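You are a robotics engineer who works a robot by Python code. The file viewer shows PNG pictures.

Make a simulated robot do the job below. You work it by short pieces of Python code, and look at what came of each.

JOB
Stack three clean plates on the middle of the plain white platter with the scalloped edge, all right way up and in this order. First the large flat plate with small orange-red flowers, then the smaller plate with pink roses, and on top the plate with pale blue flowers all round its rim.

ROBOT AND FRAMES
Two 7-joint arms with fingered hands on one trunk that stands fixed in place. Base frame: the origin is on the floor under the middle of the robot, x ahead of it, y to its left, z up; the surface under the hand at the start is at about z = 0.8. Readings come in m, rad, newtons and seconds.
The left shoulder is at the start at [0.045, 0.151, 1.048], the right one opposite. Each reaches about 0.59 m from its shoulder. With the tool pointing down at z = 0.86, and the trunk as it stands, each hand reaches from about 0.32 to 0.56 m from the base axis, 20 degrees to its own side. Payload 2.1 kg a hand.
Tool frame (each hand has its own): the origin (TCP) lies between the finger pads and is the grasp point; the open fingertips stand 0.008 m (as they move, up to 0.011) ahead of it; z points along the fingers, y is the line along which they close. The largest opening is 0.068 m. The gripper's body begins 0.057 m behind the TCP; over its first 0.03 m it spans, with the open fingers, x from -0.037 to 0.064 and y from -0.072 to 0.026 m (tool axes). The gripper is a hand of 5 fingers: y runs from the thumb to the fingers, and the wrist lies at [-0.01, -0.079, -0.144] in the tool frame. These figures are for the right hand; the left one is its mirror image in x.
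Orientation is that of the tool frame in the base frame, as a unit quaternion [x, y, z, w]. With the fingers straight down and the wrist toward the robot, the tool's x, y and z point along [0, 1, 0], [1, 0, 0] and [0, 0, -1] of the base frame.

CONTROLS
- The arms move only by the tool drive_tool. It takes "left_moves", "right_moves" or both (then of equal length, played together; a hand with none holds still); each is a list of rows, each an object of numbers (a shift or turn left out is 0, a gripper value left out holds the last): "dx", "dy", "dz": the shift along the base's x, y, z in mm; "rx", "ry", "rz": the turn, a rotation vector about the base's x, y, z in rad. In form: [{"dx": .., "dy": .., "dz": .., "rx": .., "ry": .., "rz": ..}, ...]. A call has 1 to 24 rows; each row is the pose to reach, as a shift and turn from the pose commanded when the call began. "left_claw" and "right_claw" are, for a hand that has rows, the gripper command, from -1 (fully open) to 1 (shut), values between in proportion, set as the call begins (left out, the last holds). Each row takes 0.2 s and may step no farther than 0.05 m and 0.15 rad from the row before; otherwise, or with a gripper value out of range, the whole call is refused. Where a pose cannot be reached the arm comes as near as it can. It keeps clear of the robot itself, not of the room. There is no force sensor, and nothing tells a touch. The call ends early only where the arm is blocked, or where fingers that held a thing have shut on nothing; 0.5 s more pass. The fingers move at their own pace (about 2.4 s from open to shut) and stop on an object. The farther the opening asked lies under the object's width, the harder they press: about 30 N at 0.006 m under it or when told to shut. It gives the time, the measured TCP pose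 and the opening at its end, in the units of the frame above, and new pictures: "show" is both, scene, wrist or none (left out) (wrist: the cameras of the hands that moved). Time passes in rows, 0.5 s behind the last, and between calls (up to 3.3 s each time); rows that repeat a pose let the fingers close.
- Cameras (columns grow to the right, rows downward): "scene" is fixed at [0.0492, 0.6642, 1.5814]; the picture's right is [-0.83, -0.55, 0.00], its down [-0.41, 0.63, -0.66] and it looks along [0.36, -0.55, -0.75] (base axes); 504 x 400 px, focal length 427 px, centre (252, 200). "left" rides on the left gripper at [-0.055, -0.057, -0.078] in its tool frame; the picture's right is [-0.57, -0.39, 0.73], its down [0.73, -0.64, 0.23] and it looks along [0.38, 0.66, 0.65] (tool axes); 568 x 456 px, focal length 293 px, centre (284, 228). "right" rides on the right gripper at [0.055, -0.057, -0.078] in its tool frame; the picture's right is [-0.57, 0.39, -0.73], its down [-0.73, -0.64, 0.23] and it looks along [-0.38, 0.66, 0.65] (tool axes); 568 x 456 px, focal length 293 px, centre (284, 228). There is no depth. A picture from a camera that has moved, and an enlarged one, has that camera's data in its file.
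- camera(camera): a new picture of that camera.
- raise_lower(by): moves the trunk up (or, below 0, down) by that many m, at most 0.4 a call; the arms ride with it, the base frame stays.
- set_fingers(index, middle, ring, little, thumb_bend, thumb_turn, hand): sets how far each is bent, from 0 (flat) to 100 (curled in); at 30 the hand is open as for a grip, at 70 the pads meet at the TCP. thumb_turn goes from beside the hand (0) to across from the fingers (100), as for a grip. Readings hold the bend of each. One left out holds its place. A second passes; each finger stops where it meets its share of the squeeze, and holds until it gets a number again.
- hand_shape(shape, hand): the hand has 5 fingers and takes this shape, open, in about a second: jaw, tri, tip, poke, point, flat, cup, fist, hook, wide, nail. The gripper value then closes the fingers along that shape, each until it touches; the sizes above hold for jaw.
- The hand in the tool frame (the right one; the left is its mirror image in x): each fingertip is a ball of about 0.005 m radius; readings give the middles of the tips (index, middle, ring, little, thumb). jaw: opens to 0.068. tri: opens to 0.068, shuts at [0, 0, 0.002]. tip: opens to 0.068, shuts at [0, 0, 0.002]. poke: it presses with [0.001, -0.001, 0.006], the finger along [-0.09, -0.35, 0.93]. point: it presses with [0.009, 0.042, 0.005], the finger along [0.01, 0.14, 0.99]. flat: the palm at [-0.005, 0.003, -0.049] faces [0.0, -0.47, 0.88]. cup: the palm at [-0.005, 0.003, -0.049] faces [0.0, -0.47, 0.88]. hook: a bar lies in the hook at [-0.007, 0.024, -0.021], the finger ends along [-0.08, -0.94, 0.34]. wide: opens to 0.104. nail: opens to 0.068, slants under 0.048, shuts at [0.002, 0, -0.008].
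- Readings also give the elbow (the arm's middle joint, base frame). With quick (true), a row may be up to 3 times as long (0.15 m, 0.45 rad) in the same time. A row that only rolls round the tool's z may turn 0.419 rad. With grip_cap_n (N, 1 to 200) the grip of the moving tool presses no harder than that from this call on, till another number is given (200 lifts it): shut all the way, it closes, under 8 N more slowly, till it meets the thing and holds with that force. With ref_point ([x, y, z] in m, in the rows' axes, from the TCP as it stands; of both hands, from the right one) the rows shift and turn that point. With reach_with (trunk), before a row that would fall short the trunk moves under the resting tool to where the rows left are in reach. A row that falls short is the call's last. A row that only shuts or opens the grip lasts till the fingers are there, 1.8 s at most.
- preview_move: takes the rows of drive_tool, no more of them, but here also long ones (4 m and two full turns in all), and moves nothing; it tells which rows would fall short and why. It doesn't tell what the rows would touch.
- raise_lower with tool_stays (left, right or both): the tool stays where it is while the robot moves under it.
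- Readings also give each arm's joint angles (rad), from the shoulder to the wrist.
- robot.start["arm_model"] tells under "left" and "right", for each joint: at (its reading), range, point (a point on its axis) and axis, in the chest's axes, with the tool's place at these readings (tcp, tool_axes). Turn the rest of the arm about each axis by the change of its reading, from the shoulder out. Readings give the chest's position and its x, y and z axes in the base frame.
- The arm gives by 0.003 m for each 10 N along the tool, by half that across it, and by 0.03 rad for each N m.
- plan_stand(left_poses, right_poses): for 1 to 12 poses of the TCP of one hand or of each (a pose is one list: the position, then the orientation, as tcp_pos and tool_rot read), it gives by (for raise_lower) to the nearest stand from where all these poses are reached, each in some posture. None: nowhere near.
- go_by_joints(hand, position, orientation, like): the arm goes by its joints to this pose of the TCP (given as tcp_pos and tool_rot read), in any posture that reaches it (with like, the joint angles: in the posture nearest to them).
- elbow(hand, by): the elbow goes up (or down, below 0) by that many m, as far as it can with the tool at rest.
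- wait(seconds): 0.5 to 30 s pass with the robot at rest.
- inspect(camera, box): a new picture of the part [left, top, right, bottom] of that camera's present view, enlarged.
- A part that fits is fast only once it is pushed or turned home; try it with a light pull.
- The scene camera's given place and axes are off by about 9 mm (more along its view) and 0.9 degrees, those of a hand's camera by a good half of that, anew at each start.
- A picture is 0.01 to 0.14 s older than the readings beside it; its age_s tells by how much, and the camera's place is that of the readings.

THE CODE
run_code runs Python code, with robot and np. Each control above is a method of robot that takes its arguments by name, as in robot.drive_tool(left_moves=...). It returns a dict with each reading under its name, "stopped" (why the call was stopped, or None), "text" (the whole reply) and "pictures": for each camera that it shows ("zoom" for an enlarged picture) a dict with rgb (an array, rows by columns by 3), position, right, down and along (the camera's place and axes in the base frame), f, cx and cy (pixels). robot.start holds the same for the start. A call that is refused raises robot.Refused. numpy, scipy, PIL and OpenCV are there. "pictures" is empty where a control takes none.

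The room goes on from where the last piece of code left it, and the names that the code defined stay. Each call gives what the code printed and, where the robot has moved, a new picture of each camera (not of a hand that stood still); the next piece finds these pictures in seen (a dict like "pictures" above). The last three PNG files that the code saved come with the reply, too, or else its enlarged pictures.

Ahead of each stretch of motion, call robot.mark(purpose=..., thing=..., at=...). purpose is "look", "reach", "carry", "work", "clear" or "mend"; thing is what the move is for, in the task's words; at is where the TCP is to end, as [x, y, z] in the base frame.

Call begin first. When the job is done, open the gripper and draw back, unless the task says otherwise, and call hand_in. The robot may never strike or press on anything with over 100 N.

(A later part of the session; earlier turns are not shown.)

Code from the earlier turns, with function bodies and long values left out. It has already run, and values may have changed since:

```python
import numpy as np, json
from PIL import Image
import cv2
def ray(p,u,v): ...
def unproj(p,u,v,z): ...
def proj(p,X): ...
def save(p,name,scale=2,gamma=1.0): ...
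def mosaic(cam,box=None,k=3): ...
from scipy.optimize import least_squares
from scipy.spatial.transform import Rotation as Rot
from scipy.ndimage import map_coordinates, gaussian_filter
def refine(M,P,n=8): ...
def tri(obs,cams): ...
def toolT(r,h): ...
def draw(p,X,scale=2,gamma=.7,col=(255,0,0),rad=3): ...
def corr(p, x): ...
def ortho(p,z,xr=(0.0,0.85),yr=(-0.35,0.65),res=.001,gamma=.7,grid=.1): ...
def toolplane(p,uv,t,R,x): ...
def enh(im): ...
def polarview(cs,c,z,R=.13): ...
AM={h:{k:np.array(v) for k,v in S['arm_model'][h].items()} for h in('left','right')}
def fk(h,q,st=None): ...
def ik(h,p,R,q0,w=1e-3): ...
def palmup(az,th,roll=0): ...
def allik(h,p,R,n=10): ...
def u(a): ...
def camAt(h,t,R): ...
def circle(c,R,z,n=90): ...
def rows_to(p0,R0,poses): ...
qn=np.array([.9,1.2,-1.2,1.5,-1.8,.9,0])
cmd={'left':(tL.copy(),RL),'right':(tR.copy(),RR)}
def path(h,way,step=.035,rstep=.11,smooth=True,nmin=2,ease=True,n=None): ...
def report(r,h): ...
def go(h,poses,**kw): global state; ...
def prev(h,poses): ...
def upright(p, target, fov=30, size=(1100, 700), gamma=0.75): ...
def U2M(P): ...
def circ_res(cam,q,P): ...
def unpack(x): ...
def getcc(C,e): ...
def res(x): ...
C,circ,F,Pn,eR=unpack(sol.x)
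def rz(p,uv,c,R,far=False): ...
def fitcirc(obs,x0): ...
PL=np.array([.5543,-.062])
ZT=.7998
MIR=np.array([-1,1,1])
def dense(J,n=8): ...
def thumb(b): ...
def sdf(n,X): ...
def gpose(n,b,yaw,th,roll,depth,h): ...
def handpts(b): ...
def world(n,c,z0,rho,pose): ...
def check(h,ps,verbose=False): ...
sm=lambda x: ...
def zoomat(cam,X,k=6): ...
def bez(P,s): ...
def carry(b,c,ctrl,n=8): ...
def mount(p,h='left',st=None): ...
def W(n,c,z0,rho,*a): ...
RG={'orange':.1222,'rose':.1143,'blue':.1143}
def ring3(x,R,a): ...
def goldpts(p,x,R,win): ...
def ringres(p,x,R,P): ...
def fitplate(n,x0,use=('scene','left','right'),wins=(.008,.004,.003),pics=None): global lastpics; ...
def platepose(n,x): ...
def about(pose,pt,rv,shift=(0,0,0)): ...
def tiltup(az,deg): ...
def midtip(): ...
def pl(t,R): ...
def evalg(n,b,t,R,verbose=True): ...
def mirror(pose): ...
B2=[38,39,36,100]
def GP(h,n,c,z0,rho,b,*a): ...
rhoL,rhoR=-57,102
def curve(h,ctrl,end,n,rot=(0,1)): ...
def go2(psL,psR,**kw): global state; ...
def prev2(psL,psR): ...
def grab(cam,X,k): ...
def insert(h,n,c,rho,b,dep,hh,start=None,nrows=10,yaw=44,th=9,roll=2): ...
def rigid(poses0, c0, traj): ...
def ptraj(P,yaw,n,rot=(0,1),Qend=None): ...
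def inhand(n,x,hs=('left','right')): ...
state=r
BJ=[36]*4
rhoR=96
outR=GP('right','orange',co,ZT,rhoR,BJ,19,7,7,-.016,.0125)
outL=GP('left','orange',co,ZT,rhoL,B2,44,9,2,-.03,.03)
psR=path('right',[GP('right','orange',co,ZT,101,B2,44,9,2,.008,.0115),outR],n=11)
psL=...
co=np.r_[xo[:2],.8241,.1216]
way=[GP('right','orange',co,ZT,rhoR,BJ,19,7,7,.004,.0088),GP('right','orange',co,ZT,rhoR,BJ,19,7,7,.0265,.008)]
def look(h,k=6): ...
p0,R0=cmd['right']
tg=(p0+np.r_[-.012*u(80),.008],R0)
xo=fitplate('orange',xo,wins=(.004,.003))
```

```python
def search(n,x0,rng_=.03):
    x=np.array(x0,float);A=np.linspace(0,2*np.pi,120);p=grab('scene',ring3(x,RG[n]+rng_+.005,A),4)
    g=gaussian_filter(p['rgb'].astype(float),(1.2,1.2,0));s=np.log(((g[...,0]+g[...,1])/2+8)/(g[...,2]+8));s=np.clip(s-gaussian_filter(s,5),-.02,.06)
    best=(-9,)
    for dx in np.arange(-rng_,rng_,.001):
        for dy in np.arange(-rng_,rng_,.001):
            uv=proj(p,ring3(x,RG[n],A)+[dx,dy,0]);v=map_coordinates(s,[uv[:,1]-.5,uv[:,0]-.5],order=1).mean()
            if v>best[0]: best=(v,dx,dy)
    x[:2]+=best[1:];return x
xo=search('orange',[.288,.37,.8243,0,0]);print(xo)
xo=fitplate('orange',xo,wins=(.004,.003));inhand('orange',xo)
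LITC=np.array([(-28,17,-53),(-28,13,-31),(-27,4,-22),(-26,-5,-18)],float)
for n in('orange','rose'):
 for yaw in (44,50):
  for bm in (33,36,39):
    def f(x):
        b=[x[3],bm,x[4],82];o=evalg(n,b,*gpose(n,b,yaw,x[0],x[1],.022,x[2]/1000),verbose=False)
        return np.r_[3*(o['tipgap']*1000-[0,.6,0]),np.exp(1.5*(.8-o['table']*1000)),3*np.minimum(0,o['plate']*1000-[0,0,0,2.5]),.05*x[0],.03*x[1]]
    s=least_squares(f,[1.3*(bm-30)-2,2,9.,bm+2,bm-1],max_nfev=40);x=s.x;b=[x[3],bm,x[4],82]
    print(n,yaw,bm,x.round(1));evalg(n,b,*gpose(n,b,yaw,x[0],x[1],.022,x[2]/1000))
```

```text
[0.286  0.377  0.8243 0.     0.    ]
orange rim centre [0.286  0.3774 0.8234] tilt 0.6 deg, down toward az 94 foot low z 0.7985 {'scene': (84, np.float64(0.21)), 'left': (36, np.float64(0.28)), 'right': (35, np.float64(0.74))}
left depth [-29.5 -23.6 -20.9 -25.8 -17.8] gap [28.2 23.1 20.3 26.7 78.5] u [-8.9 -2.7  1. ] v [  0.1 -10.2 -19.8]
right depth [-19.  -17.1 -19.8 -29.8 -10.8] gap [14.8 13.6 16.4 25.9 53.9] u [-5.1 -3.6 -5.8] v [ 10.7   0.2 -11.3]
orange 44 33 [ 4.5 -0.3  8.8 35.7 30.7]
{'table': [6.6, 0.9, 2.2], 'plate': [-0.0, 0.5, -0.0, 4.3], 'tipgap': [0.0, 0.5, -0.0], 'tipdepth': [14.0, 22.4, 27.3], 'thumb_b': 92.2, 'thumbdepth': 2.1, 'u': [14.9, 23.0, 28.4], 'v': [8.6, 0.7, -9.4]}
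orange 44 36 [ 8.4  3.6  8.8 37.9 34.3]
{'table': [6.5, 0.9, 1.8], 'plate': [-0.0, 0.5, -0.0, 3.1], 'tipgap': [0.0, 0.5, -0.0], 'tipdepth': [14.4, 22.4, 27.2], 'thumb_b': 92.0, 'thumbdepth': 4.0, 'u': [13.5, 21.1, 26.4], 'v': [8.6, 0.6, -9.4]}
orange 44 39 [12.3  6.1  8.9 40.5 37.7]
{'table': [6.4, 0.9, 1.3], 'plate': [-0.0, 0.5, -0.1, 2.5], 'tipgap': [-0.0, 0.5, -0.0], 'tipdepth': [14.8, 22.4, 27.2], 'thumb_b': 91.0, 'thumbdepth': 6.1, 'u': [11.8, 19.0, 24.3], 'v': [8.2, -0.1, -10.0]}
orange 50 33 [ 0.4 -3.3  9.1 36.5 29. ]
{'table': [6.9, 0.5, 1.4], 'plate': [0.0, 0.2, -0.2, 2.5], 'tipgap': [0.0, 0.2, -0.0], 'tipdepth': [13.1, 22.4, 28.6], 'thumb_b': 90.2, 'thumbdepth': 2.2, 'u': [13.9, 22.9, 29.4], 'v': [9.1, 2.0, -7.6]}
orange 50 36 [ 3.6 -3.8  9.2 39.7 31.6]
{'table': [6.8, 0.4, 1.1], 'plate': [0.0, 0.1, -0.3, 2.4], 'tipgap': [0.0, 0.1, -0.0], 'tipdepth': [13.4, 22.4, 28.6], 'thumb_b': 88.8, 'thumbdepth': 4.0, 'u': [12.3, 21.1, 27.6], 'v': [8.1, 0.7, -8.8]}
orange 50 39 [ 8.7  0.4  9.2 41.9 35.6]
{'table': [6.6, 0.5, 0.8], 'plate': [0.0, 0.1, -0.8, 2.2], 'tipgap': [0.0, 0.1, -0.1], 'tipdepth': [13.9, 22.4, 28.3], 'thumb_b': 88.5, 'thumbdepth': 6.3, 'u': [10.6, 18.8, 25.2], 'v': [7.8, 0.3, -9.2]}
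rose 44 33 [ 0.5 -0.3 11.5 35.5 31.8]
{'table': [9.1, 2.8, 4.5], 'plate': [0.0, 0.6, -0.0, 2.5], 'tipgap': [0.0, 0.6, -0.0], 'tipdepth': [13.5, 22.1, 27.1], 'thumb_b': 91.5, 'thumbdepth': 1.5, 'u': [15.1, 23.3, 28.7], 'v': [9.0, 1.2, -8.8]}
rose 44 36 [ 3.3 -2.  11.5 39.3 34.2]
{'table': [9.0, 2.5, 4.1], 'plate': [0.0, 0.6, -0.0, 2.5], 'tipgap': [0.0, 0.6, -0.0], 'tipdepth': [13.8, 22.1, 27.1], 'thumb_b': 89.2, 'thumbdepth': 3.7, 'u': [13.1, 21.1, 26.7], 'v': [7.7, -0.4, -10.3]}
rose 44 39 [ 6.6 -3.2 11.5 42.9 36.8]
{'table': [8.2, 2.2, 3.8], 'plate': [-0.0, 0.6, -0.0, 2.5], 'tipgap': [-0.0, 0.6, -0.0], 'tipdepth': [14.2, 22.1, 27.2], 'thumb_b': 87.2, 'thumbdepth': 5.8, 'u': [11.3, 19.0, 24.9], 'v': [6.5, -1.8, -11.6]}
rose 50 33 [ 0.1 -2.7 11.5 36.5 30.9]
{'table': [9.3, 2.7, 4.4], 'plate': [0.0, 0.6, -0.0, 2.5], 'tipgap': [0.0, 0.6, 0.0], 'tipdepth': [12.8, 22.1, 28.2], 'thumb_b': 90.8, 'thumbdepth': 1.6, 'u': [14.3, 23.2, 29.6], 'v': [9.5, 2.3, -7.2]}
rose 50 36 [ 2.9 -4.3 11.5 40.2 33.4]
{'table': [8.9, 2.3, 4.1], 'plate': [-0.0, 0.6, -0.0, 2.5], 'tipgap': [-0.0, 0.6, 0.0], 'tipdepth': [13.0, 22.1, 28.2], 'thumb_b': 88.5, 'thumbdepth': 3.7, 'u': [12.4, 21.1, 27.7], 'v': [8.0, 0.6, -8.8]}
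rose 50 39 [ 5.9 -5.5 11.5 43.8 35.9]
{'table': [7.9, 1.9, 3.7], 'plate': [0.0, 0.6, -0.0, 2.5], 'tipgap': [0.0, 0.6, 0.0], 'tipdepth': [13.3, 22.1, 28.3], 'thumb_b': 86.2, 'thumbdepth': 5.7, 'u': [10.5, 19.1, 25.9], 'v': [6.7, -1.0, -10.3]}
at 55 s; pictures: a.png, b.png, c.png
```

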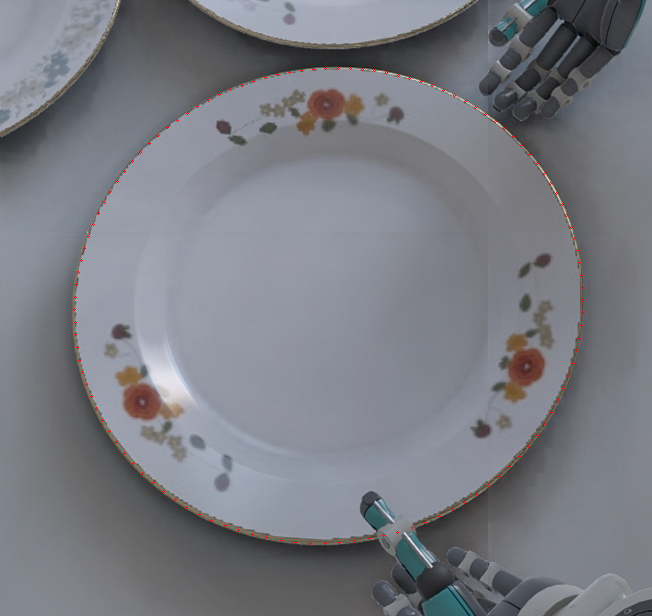

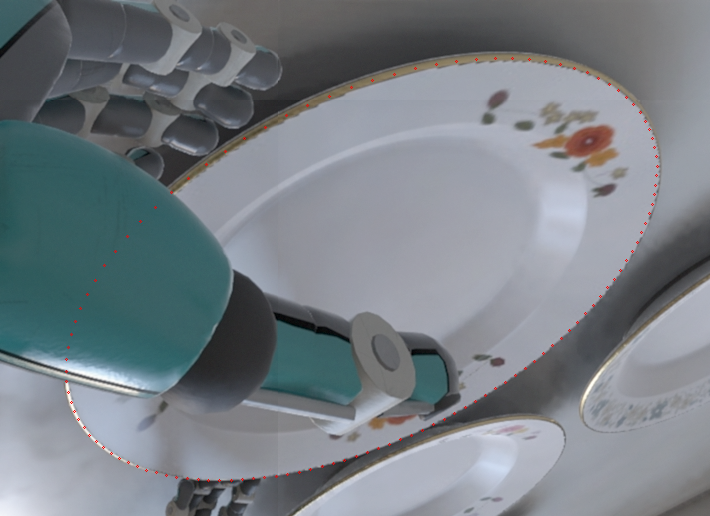

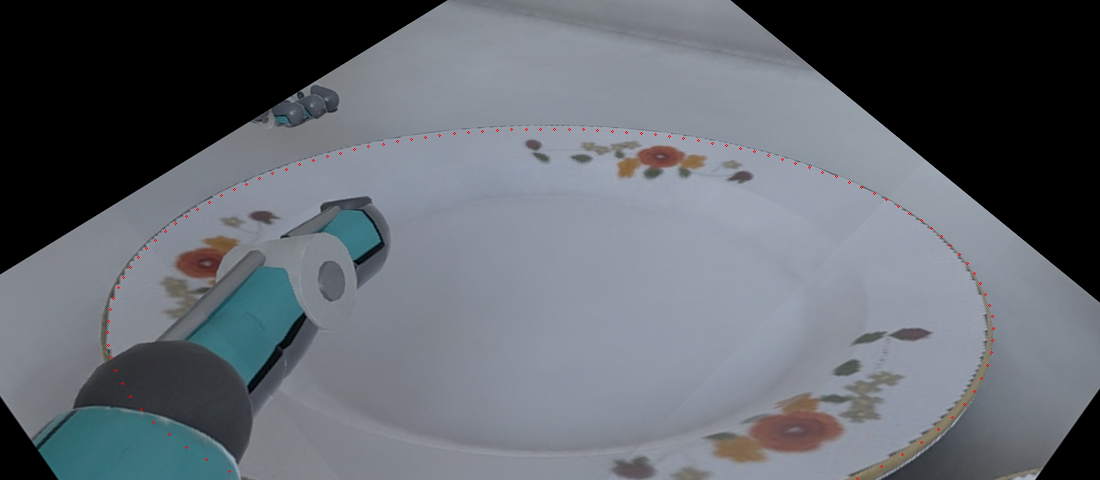

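```python
co=np.array([.286,.3772,.8241,.1216])
B3=[36,33,30,82];G3=(47,3,-1)
def handcloud(h,pose,b):
    J=handpts(b)*(1 if h=='left' else MIR);X=np.vstack([dense(j) for j in J]);rad=np.full(len(X),.0055)
    palm=np.array([(x,y,z) for x in(8,-4,-16,-28) for y,z in((16,-53),(4,-60),(-8,-66))])/1000*(MIR if h=='left' else 1)
    return pose[0]+pose[1].apply(np.vstack([X,palm])),np.r_[rad,np.full(len(palm),.0105)]
def clear(h,pose,b,n,c,z0=ZT):
    X,rad=handcloud(h,pose,b);return (sdf(n,X-np.r_[c[:2],z0])-rad).min()
def reach(h,pose,st=None):
    J=fk(h,np.zeros(7),st)[2];t_,R_,J0=fk(h,AM[h]['at'],st);w=R_.inv().apply(J0[5]-t_)
    return np.linalg.norm(pose[0]+pose[1].apply(w)-J[1])
for rr_ in (95,100,105,110):
    P_=GP('right','orange',co,ZT,rr_,B3,*G3,.022,.009);P2=GP('right','orange',co,ZT,rr_,B3,*G3,-.012,.011);q,e=ik('right',*P_,np.array(state['right_joint angles']))
    print('R pick',rr_,q.round(2),round(e,4),'reach',reach('right',P_).round(3),'rose clear',clear('right',P_,B3,'rose',circ['rose']).round(4),clear('right',P2,B3,'rose',circ['rose']).round(4))
    P_=GP('left','orange',co,ZT,rr_-180,B3,*G3,.022,.009);P2=GP('left','orange',co,ZT,rr_-180,B3,*G3,-.012,.011);q,e=ik('left',*P_,np.array(state['left_joint angles']))
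    print('L pick',rr_-180,q.round(2),round(e,4),'reach',reach('left',P_).round(3),reach('left',P2).round(3))
for rr_ in (84,87,90):
    for h,r_ in(('right',rr_),('left',rr_-180)):
        P_=GP(h,'orange',PL,ZT+.016,r_,B3,*G3,.022,.009);P2=GP(h,'orange',PL,ZT+.02,r_,B3,*G3,-.01,.011);q,e=ik(h,*P_,qn)
        print(h,'place',r_,q.round(2),round(e,4),'reach',reach(h,P_).round(3),reach(h,P2).round(3),'rose',clear(h,P_,B3,'rose',circ['rose']).round(4),clear(h,P2,B3,'rose',circ['rose']).round(4),'platter',clear(h,P_,B3,'platter',PL).round(4))
t_,R_,J0=fk('left',np.array([0,0,0,.035,0,0,0]));print('max',np.linalg.norm(J0[5]-J0[1]))
for q4 in (.25,.4,.6,.8): 
    t_,R_,J0=fk('left',np.array([0,0,0,q4,0,0,0]));print(q4,np.linalg.norm(J0[5]-J0[1]))
```

```text
R pick 95 [ 1.11 -0.37 -1.62  1.33 -2.83  1.02  1.04] 0.0159 reach 0.376 rose clear 0.038 0.0166
L pick -85 [ 1.03  1.31 -1.87  0.24  0.14  1.52 -2.01] 0.0167 reach 0.445 0.475
R pick 100 [ 1.1  -0.37 -1.57  1.26 -2.78  0.94  0.9 ] 0.0103 reach 0.378 rose clear 0.0266 0.0084
L pick -80 [ 0.94  1.33 -1.78  0.25  0.17  1.5  -1.98] 0.0055 reach 0.43 0.46
R pick 105 [ 1.15 -0.37 -1.57  1.19 -2.65  0.83  0.77] 0.0071 reach 0.382 rose clear 0.0148 -0.0024
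L pick -75 [ 1.21  1.52 -2.06  0.64  0.2   1.27 -2.  ] 0.0001 reach 0.415 0.444
R pick 110 [ 1.19 -0.37 -1.57  1.11 -2.5   0.73  0.6 ] 0.0064 reach 0.389 rose clear 0.004 -0.007
L pick -70 [ 1.89  1.74 -2.39  0.92 -0.19  1.08 -1.82] 0.0 reach 0.399 0.427
right place 84 [ 1.22  0.55 -0.95  0.79 -1.53  0.82 -0.75] 0.0 reach 0.407 0.411 rose 0.2228 0.252 platter -0.0012
left place -96 [ 1.39  0.07 -0.92  0.24 -1.5   0.83 -1.05] 0.0126 reach 0.438 0.44 rose 0.0221 0.0177 platter -0.0012
right place 87 [ 1.27  0.45 -0.9   0.55 -1.47  0.9  -0.97] 0.0001 reach 0.418 0.424 rose 0.2253 0.255 platter -0.0012
left place -93 [ 1.38  0.07 -0.93  0.25 -1.52  0.81 -1.  ] 0.0037 reach 0.427 0.428 rose 0.0197 0.014 platter -0.0012
right place 90 [ 1.37  0.34 -0.87  0.25 -1.4   0.96 -1.21] 0.0048 reach 0.429 0.437 rose 0.2275 0.2577 platter -0.0012
left place -90 [ 1.31  0.2  -1.04  0.57 -1.61  0.75 -0.69] 0.0001 reach 0.417 0.416 rose 0.0171 0.0108 platter -0.0012
max 0.42080396157455124
0.25 0.4230330434173856
0.4 0.42169961385309634
0.6 0.4162425697878608
0.8 0.40663344197944534
at 55 s; pictures: none, as the robot has not moved
```

```python
for x in np.arange(.52,.68,.01):
    P_=(np.array([x,-.15,.85]),palmup(40,4))
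    r=robot.plan_stand(right_poses=[pl(*P_)]);print(round(x,3),reach('right',P_).round(3),r['text'].replace('\n',' | '))
```

```text
0.52 0.385 by: -0.2
0.53 0.394 by: -0.2
0.54 0.404 by: -0.2
0.55 0.413 by: -0.2
0.56 0.423 by: -0.2
0.57 0.432 by: -0.2
0.58 0.442 by: None
0.59 0.451 by: None
0.6 0.461 by: None
0.61 0.47 by: None
0.62 0.48 by: None
0.63 0.49 by: None
0.64 0.499 by: None
0.65 0.509 by: None
0.66 0.518 by: None
0.67 0.528 by: None
0.68 0.538 by: None
at 55 s; pictures: scene
```

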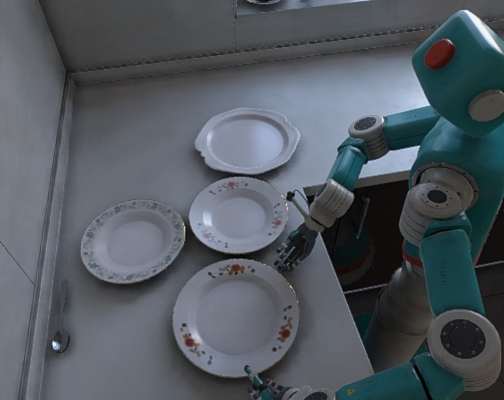

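```python
for n in('orange','rose'):
  for bm,yaw in ((30,42),(31,42)):
    def f(x):
        b=[x[3],bm,x[4],82];o=evalg(n,b,*gpose(n,b,yaw,x[0],x[1],.023,x[2]/1000),verbose=False)
        return np.r_[3*(o['tipgap']*1000-[1.,0,.4]),np.exp(1.5*(.8-o['table']*1000)),3*np.minimum(0,o['plate']*1000-[1,0,.4,3]),.05*x[0],.03*x[1]]
    s=least_squares(f,[0,0,9.,bm+1,bm-1],max_nfev=40);x=s.x;b=[x[3],bm,x[4],82]
    print(n,yaw,bm,x.round(1));evalg(n,b,*gpose(n,b,yaw,x[0],x[1],.023,x[2]/1000))
B3=[31,30,27,82];G3=(42,0,-3)
evalg('orange',B3,*gpose('orange',B3,*G3,.023,.009))
for rR,rL in((102,-63),(104,-61)):
    gR=GP('right','orange',co,ZT,rR,B3,*G3,.023,.009);gL=GP('left','orange',co,ZT,rL,B3,*G3,.023,.009)
    for h,P_ in(('right',gR),('left',gL)):
        q,e=ik(h,*P_,np.array(state[h+'_joint angles']));print(h,q.round(2),round(e,4),reach(h,P_).round(3),clear(h,P_,B3,'rose',circ['rose']).round(4))
    c0=co[:3];dy=81-rR
    tr=[(c0,Rot.identity()),(c0+[0,0,.05],Rot.identity())]+ptraj([c0+[0,0,.05],[.46,.27,.89],np.r_[PL,.874]],dy,12)+[(np.r_[PL,.835],Rot.from_euler('z',dy,degrees=True))]
    cL,cR=rigid([gL,gR],c0,tr);prev2(cL,cR);print(reach('left',cL[-1]),reach('right',cR[-1]))
```

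```text
orange 42 30 [-1.2 -7.3  9.1 32.2 24.8]
{'table': [5.4, 1.0, 1.2], 'plate': [1.0, -0.0, 0.4, 6.1], 'tipgap': [1.0, -0.0, 0.4], 'tipdepth': [14.6, 23.4, 28.3], 'thumb_b': 91.2, 'thumbdepth': 0.8, 'u': [16.8, 25.3, 30.8], 'v': [7.3, -0.7, -11.1]}
orange 42 31 [-0.3 -7.8  9.1 33.4 25.7]
{'table': [5.4, 0.9, 1.2], 'plate': [1.0, -0.0, 0.4, 6.0], 'tipgap': [1.0, -0.0, 0.4], 'tipdepth': [14.7, 23.4, 28.3], 'thumb_b': 90.5, 'thumbdepth': 1.6, 'u': [16.0, 24.5, 30.1], 'v': [6.8, -1.1, -11.6]}
rose 42 30 [-3.8 -6.1 11.8 31.7 26.5]
{'table': [7.9, 3.0, 5.0], 'plate': [1.0, 0.0, 0.4, 5.0], 'tipgap': [1.0, 0.0, 0.4], 'tipdepth': [14.3, 23.1, 27.8], 'thumb_b': 91.5, 'thumbdepth': -0.1, 'u': [17.4, 25.9, 31.2], 'v': [8.1, 0.2, -10.1]}
rose 42 31 [-2.6 -4.8 11.8 32.4 27.8]
{'table': [7.9, 3.0, 4.8], 'plate': [1.0, 0.0, 0.4, 4.4], 'tipgap': [1.0, 0.0, 0.4], 'tipdepth': [14.4, 23.1, 27.8], 'thumb_b': 91.2, 'thumbdepth': 0.8, 'u': [16.6, 25.0, 30.3], 'v': [8.1, 0.2, -10.1]}
{'table': [5.3, 1.1, 2.1], 'plate': [-0.4, 0.0, -0.3, 5.3], 'tipgap': [1.1, 0.0, -0.3], 'tipdepth': [14.7, 23.4, 28.0], 'thumb_b': 93.0, 'thumbdepth': 0.7, 'u': [17.1, 25.4, 30.6], 'v': [8.5, 0.6, -9.7]}
right [ 1.09 -0.36 -1.52  1.21 -2.7   0.8   0.72] 0.0 0.375 0.0167
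left [ 2.05  1.88 -2.38  0.99 -0.36  1.09 -1.72] 0.0 0.394 0.2237
every row is in reach
0.4060601911050673 0.40800493410042915
right [ 1.11 -0.36 -1.52  1.18 -2.63  0.76  0.66] 0.0 0.377 0.012
left [ 2.    1.93 -2.31  1.07 -0.4   1.04 -1.67] 0.0 0.387 0.2237
every row is in reach
0.4060601911050672 0.40800493410042915
at 55 s; pictures: scene
```

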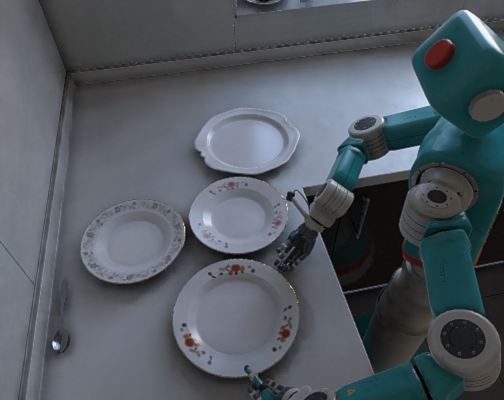

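```python
rhoR,rhoL=102,-63
gR=GP('right','orange',co,ZT,rhoR,B3,*G3,.023,.009)
robot.mark(purpose='reach',thing='large flat plate with small orange-red flowers',at=gR[0].tolist())
for h in('right','left'):
    r=robot.set_fingers(hand=h,index=31,middle=30,ring=28,little=74)
state=r;report(r,'left');report(r,'right')
t,R=toolT(state,'right');S5=state
Zg=zoomat('scene',t+R.apply([-.015,.02,-.025]),6)
Image.fromarray(cv2.resize(enh(Zg['rgb'][80:320,130:380]),None,fx=4,fy=4,interpolation=cv2.INTER_CUBIC)).save('a.png')
Zh=mount(zoomat('left',t+R.apply([-.015,.02,-.025]),6),'left');Uh=upright(Zh,t+R.apply([-.015,.02,-.025]),15,(1000,800),.7);Image.fromarray(Uh['rgb']).save('b.png')
t,R=toolT(state,'left')
Zi=mount(zoomat('right',t+R.apply([.015,.02,-.025]),6),'right');Ui=upright(Zi,t+R.apply([.015,.02,-.025]),14,(1000,800),.7);Image.fromarray(Ui['rgb']).save('c.png')
```

```text
t 57.4 stopped None tcp [0.1835 0.4821 0.8715] err mm [-0.4  1.1 -0.2] rot err [-0.002  0.     0.001]
 q [1.625, 2.19, -1.911, 1.424, -0.639, 0.897, -1.48] elbow [-0.0617, 0.3434, 1.046] chest [0.0281, 0.003, 1.0497]
 bend [32.0, 30.0, 28.0, 60.0, 36.0, 98.0] w 0.0572 tips [[-3.9, 38.5, 2.2], [8.1, 38.5, 2.6], [17.5, 41.1, -0.3], [30.3, 10.9, -6.3], [-0.6, -33.9, 1.4]]
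t 57.4 stopped None tcp [0.2733 0.239  0.85  ] err mm [-0.3 -0.5  0. ] rot err [-0.001 -0.001 -0.001]
 q [1.21, -0.155, -1.62, 1.578, -2.501, 0.901, 0.489] elbow [0.2331, -0.0931, 0.9484] chest [0.0281, 0.003, 1.0497]
 bend [32.0, 30.0, 28.0, 74.0, 36.0, 98.0] w 0.0557 tips [[3.8, 36.3, 3.7], [-7.2, 39.4, 2.4], [-18.5, 40.9, 0.6], [-26.1, -0.2, -11.7], [0.1, -34.3, 2.2]]
at 57 s; pictures: scene, right, a.png, b.png, c.png
```

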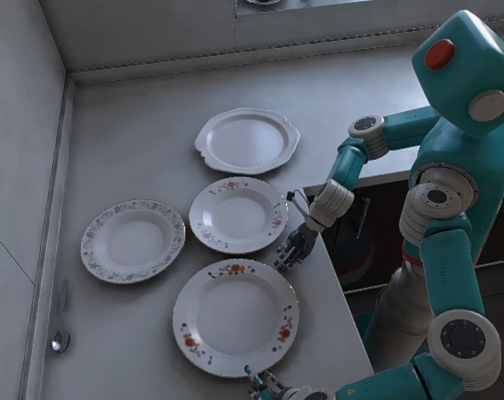

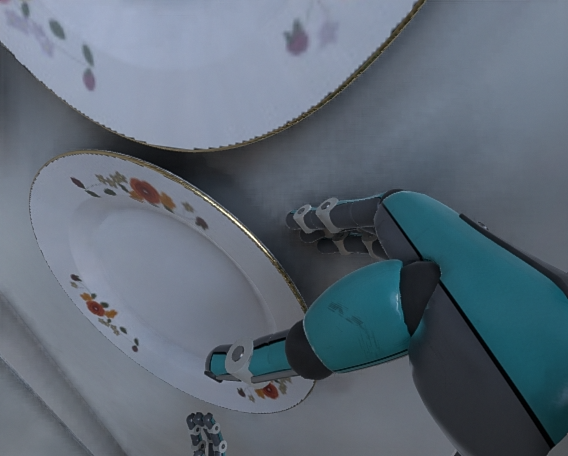

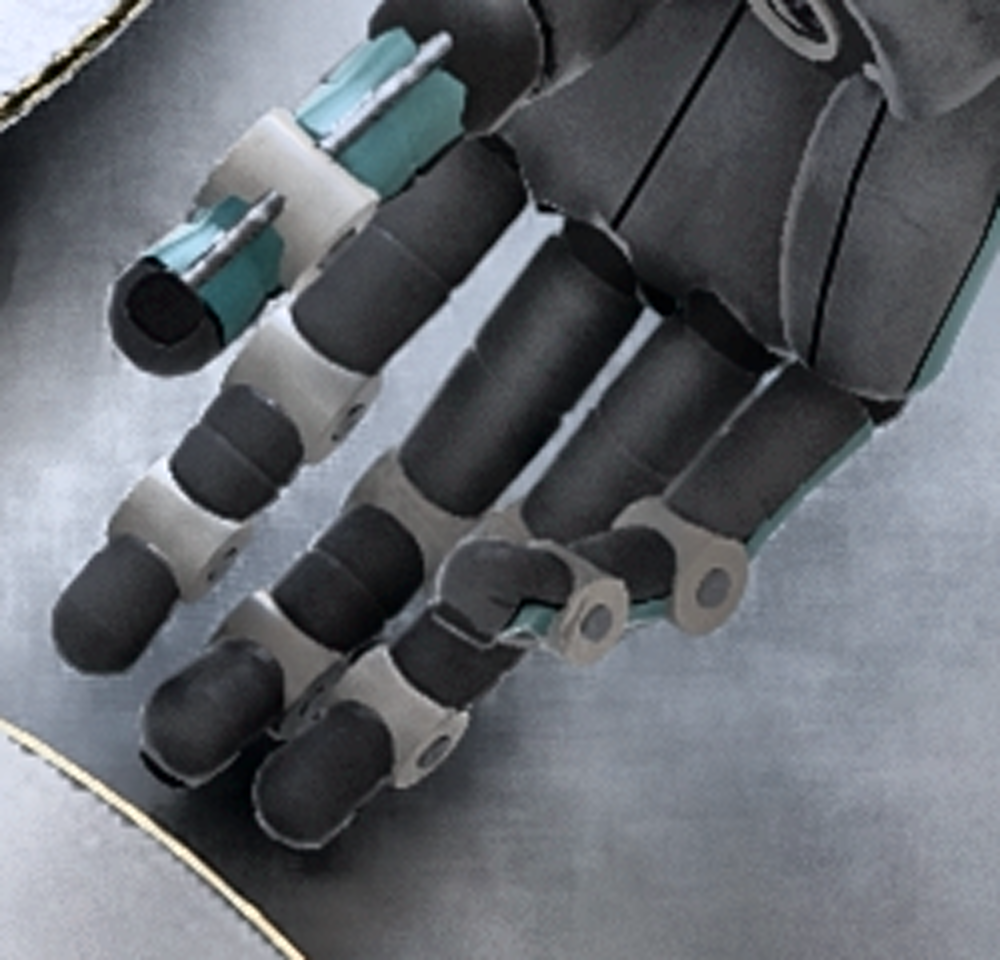

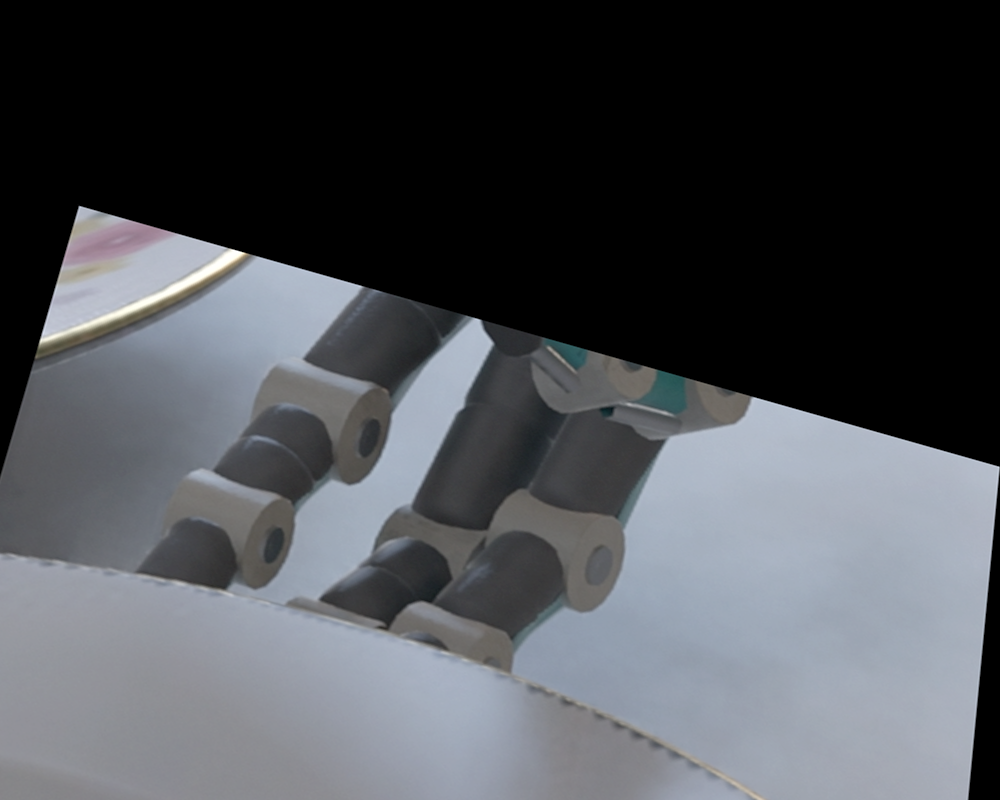

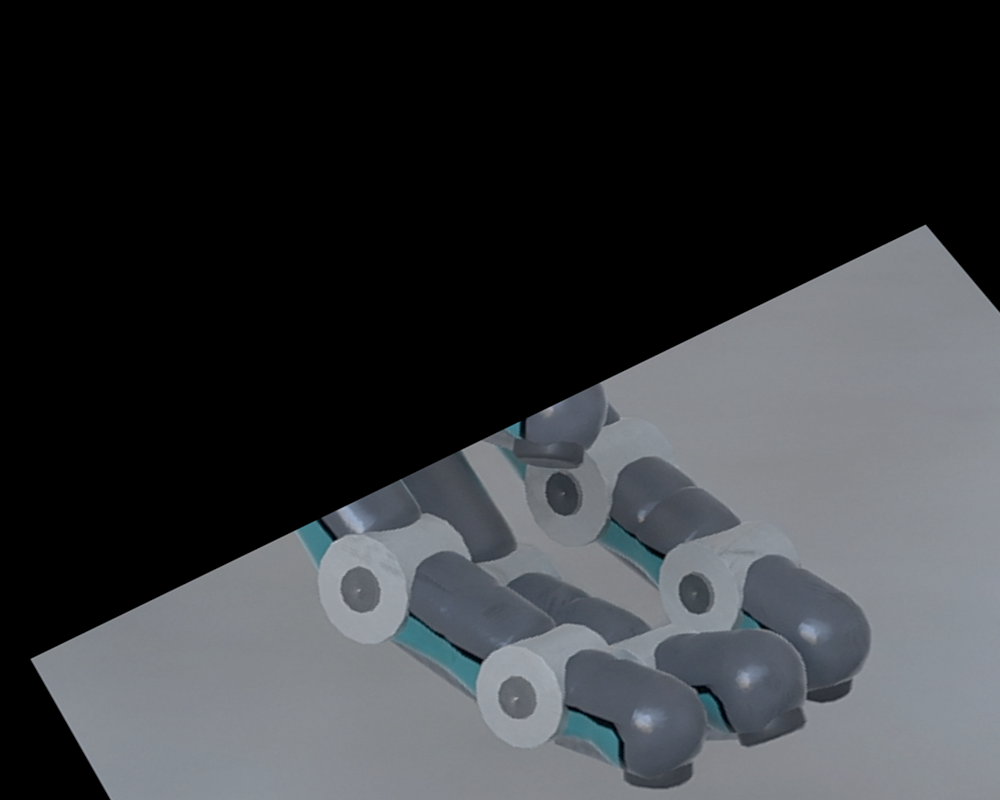

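```python
t,R=toolT(state,'right');f=lambda a,b:(a/4+130,b/4+80)
for n,a,b in [('lit DIP',(595,623),(633,360)),('lit PIP',(713,587),(733,383)),('idx DIP',(223,565),(273,544)),('idx PIP',(347,421),(369,438)),('ring DIP',(437,750),(490,672))]:
    X=tri({'s':f(*a),'l':b},{'s':Zg,'l':Uh});print(n,(R.inv().apply(X-t)*1000).round(1))
for n,a,x in [('lit DIP',(595,623),-.0315),('lit PIP',(713,587),-.0325),('lit tip',(490,588),-.026),('idx DIP',(223,565),-.001),('idx PIP',(347,421),0),('ring DIP',(437,750),-.023),('ring tip',(308,790),-.018),('idx tip',(105,620),.004)]:
    print(n,(toolplane(Zg,f(*a),t,R,x)*1000).round(1))
print('ring PIP',(toolplane(Uh,(598,565),t,R,-.023)*1000).round(1))
```

```text
lit DIP [-33.4   7.2 -17.6]
lit PIP [-37.1  13.1 -29.6]
idx DIP [-0.3 33.2 -7.6]
idx PIP [  0.2  28.4 -23.8]
ring DIP [-23.7  40.8 -11. ]
lit DIP [-31.5  13.2 -19.6]
lit PIP [-32.5  29.5 -35.4]
lit tip [-26.    1.1 -11.1]
idx DIP [-1.  29.5 -6.1]
idx PIP [  0.   26.2 -22.7]
ring DIP [-23.   42.4 -11.3]
ring tip [-18.  41.   0.]
idx tip [ 4.  34.5  3.4]
ring PIP [-23.   38.6 -31.7]
at 57 s; pictures: none, as the robot has not moved
```

```python
for h in('right','left'):
    r=robot.set_fingers(hand=h,little=60)
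state=r
LITC=np.array([(-29,17,-53),(-31,19,-30),(-30,16.5,-17),(-29,13,-7)],float)
B3=[31.5,30,28,82];G3=(42,-.5,-2)
evalg('orange',B3,*gpose('orange',B3,*G3,.023,.009))
gR=GP('right','orange',co,ZT,rhoR,B3,*G3,.023,.009);gL=GP('left','orange',co,ZT,rhoL,B3,*G3,.023,.009)
dR=np.r_[u(rhoR-18),0];dL=np.r_[u(rhoL+18),0]
pR=(gR[0]-.04*dR+[0,0,.004],gR[1]);pL=(gL[0]-.04*dL+[0,0,.004],gL[1])
psR=curve('right',[],pR,7);psL=curve('left',[pL[0]+[-.003,.004,.02]],pL,7)
for h,ps in(('left',psL),('right',psR)):
    check(h,ps);print([(round(clear(h,P_,B3,'orange',co)*1000,1),round(clear(h,P_,B3,'rose',circ['rose'])*1000,1)) for P_ in ps],reach(h,ps[-1]))
if prev2(psL,psR): r=go2(psL,psR)
t,R=toolT(state,'right');S5=state
Zg=zoomat('scene',t+R.apply([-.015,.02,-.025]),6)
Image.fromarray(cv2.resize(enh(Zg['rgb'][80:320,130:380]),None,fx=4,fy=4,interpolation=cv2.INTER_CUBIC)).save('a.png')
Zh=mount(zoomat('left',t+R.apply([-.015,.02,-.025]),6),'left');Uh=upright(Zh,t+R.apply([-.015,.02,-.025]),15,(1000,800),.7);Image.fromarray(draw(Uh,t+R.apply((handpts(B3)*MIR).reshape(-1,3)),1,1)).save('b.png')
t,R=toolT(state,'left')
Zi=mount(zoomat('right',t+R.apply([.015,.02,-.025]),6),'right');Ui=upright(Zi,t+R.apply([.015,.02,-.025]),14,(1000,800),.7);Image.fromarray(draw(Ui,t+R.apply(handpts(B3).reshape(-1,3)),1,1)).save('c.png')
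```

```text
{'table': [5.8, 1.0, 2.8], 'plate': [-0.4, 0.0, -0.9, 0.4], 'tipgap': [0.6, 0.0, -0.9], 'tipdepth': [14.7, 23.4, 28.0], 'thumb_b': 93.0, 'thumbdepth': 0.8, 'u': [17.0, 25.3, 30.4], 'v': [8.8, 0.9, -9.3]}
max step [0.0083 0.04  ]
[(np.float64(16.1), np.float64(264.9)), (np.float64(14.5), np.float64(265.5)), (np.float64(12.9), np.float64(266.1)), (np.float64(11.2), np.float64(266.2)), (np.float64(9.5), np.float64(265.5)), (np.float64(8.7), np.float64(263.6)), (np.float64(9.4), np.float64(262.7))] 0.41519093774194343
max step [0.0062 0.0644]
[(np.float64(14.9), np.float64(29.1)), (np.float64(14.1), np.float64(26.1)), (np.float64(13.4), np.float64(22.8)), (np.float64(12.6), np.float64(19.0)), (np.float64(11.1), np.float64(14.8)), (np.float64(9.8), np.float64(10.9)), (np.float64(9.4), np.float64(9.3))] 0.3391419422003021
every row is in reach
t 61.7 stopped None tcp [0.2142 0.5044 0.8521] err mm [1.5 1.9 0.3] rot err [ 0.003 -0.001  0.004]
 q [2.302, 1.873, -2.55, 0.689, -0.4, 1.311, -1.815] elbow [0.0167, 0.3642, 0.9992] chest [0.0285, 0.0032, 1.0497]
 bend [32.0, 30.0, 28.0, 59.0, 36.0, 98.0] w 0.0572 tips [[-3.9, 38.5, 2.2], [8.1, 38.5, 2.6], [17.5, 41.1, -0.3], [28.7, 15.4, -7.9], [-0.6, -33.9, 1.4]]
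t 61.7 stopped None tcp [0.3078 0.2326 0.8521] err mm [-0.1 -1.1  0.3] rot err [-0.001 -0.003 -0.   ]
 q [1.082, -0.145, -1.545, 1.536, -2.77, 0.895, 0.808] elbow [0.22, -0.0908, 0.9283] chest [0.0285, 0.0032, 1.0497]
 bend [32.0, 30.0, 28.0, 60.0, 36.0, 98.0] w 0.0558 tips [[3.8, 36.3, 3.7], [-7.2, 39.4, 2.4], [-18.5, 40.9, 0.6], [-27.6, 14.1, -8.3], [0.1, -34.3, 2.2]]
at 62 s; pictures: scene, right, left, a.png, b.png, c.png
```

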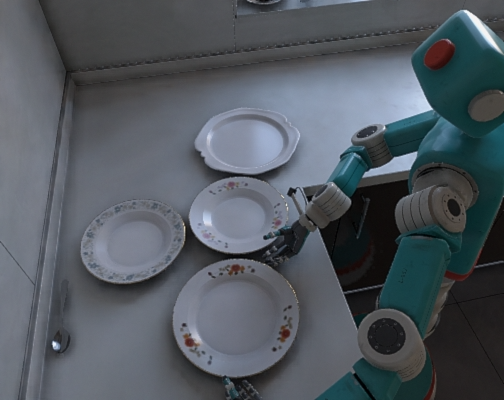

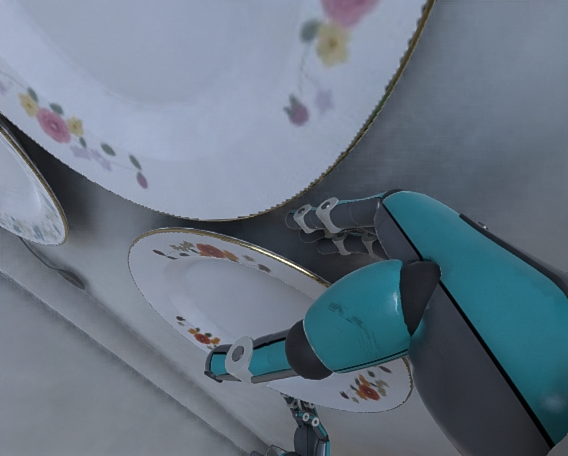

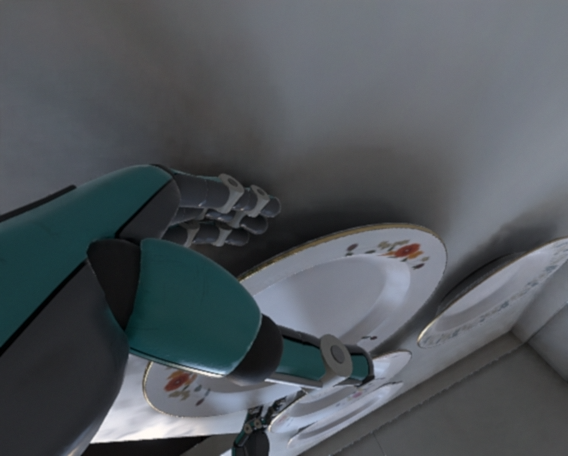

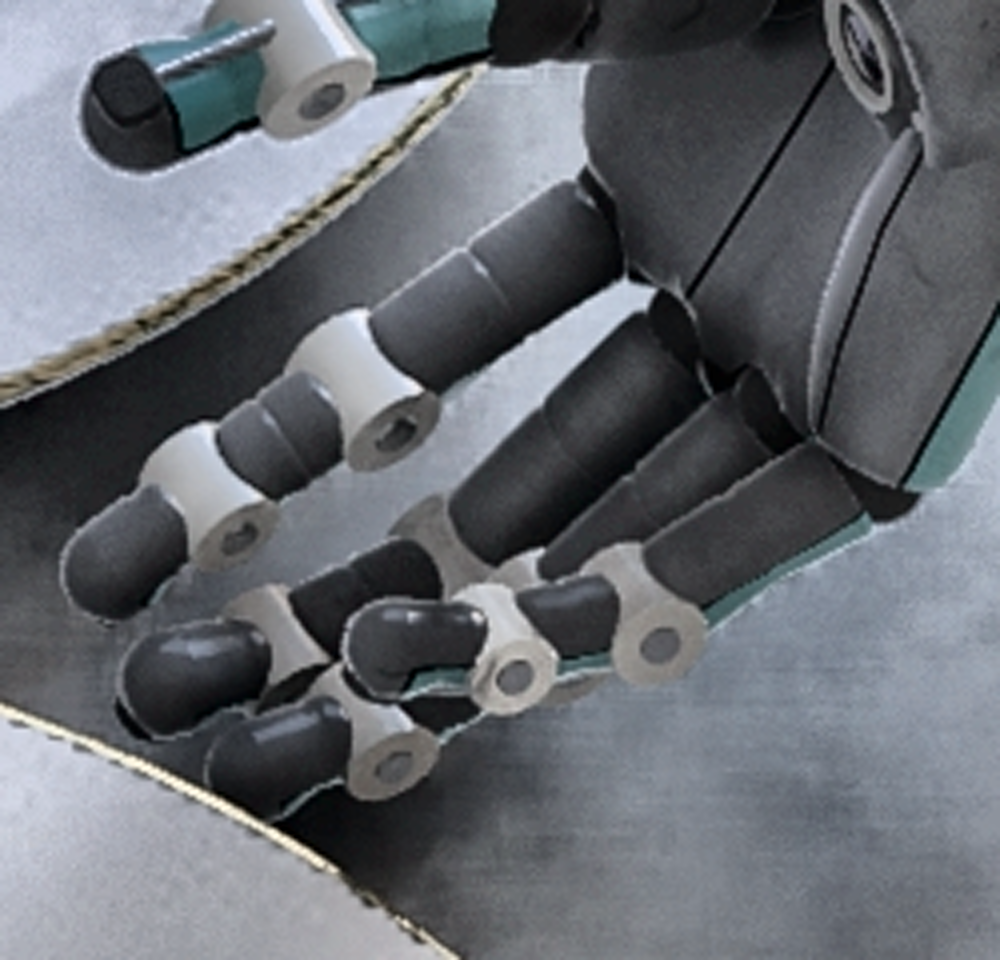

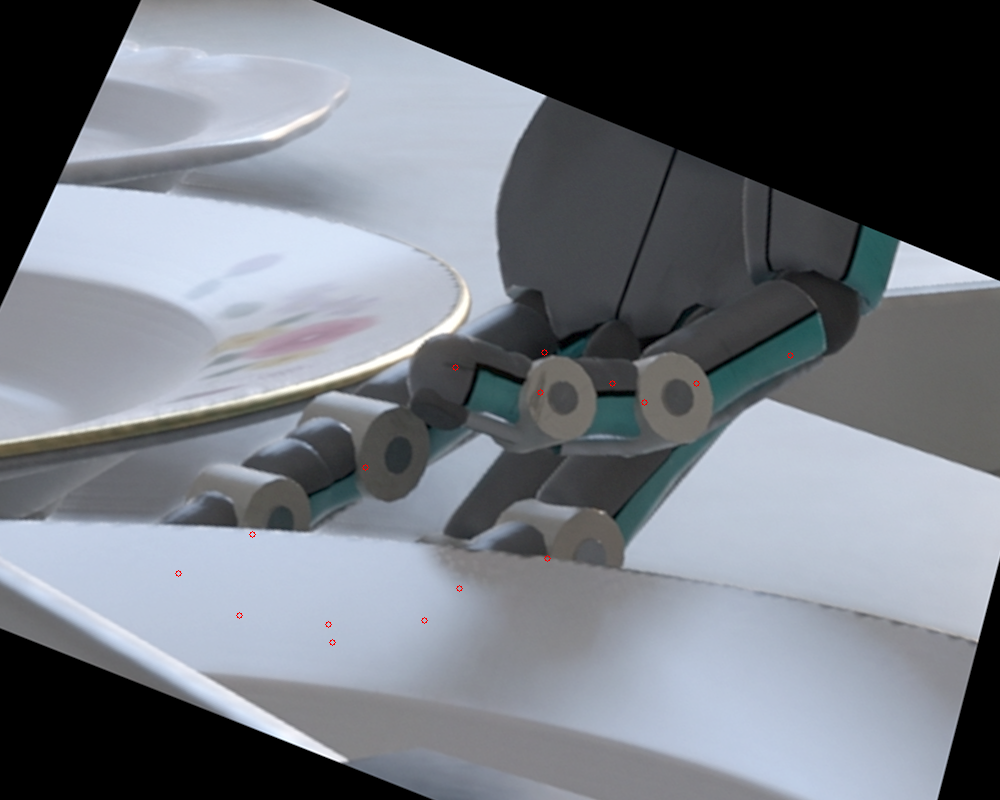

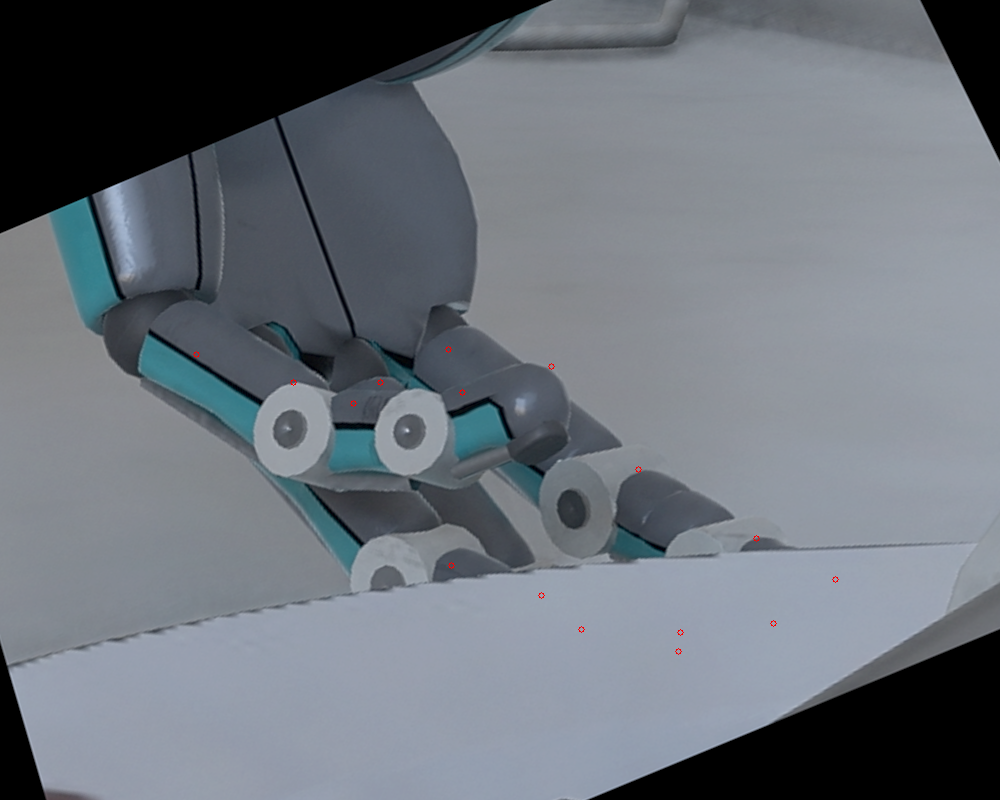

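```python
t,R=toolT(state,'right');out={}
for n,a,b in [('lit DIP',(513,676),(563,398)),('lit PIP',(658,645),(677,397)),('lit tip',(388,648),(447,375)),('idx DIP',(237,538),(280,522)),('idx PIP',(398,432),(398,455))]:
    X=tri({'s':f(*a),'l':b},{'s':Zg,'l':Uh});print(n,(R.inv().apply(X-t)*1000).round(1))
for h,U_,ref,L in [('right',Uh,(398,455),[('lit DIP',(563,398),-.0335),('lit PIP',(677,397),-.0345),('lit tip',(447,375),-.028),('ring PIP',(591,555),-.0235),('MCP',(815,315),-.029)]),('left',Ui,(571,509),[('lit DIP',(409,432),.0335),('lit PIP',(290,429),.0345),('lit tip',(527,405),.028),('ring PIP',(386,583),.0235),('MCP',(152,335),.029)])]:
    t,R=toolT(state,h);d_=proj(U_,t+R.apply([0,.0288,-.0237]))[0]-ref;print(h,d_)
    for n,uv,x in L: print('  ',n,(toolplane(U_,np.array(uv)+d_,t,R,x)*1000).round(1))
for c_ in('scene','left','right'): fitplate('orange',xo,use=(c_,),wins=(.004,.003),pics=None if c_=='scene' else lastpics)
```

```text
lit DIP [-35.   16.4 -15.5]
lit PIP [-37.2  17.6 -28.6]
lit tip [-29.   13.8  -6.2]
idx DIP [-1.5 31.9 -6.6]
idx PIP [ -0.8  27.2 -23.2]
right [-0.5533 13.017 ]
   lit DIP [-33.5  18.  -16.8]
   lit PIP [-34.5  19.5 -31.2]
   lit tip [-28.   15.2  -6.7]
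   ring PIP [-23.5  36.9 -29.5]
   MCP [-29.   14.6 -56.6]
left [ 33.5833 -39.1426]
   lit DIP [ 33.5  16.1 -16.4]
   lit PIP [ 34.5  17.4 -30.6]
   lit tip [28.  13.1 -6.7]
   ring PIP [ 23.5  33.6 -27.8]
   MCP [ 29.   11.3 -54.5]
orange rim centre [0.2856 0.3781 0.8257] tilt 0.5 deg, down toward az 102 foot low z 0.8010 {'scene': (86, np.float64(0.1))}
orange rim centre [0.2869 0.3774 0.8255] tilt 0.4 deg, down toward az 107 foot low z 0.8009 {'left': (32, np.float64(0.02))}
orange rim centre [0.2859 0.3769 0.8243] tilt 0.3 deg, down toward az -75 foot low z 0.7998 {'right': (30, np.float64(0.02))}
at 62 s; pictures: a.png, b.png, c.png
```

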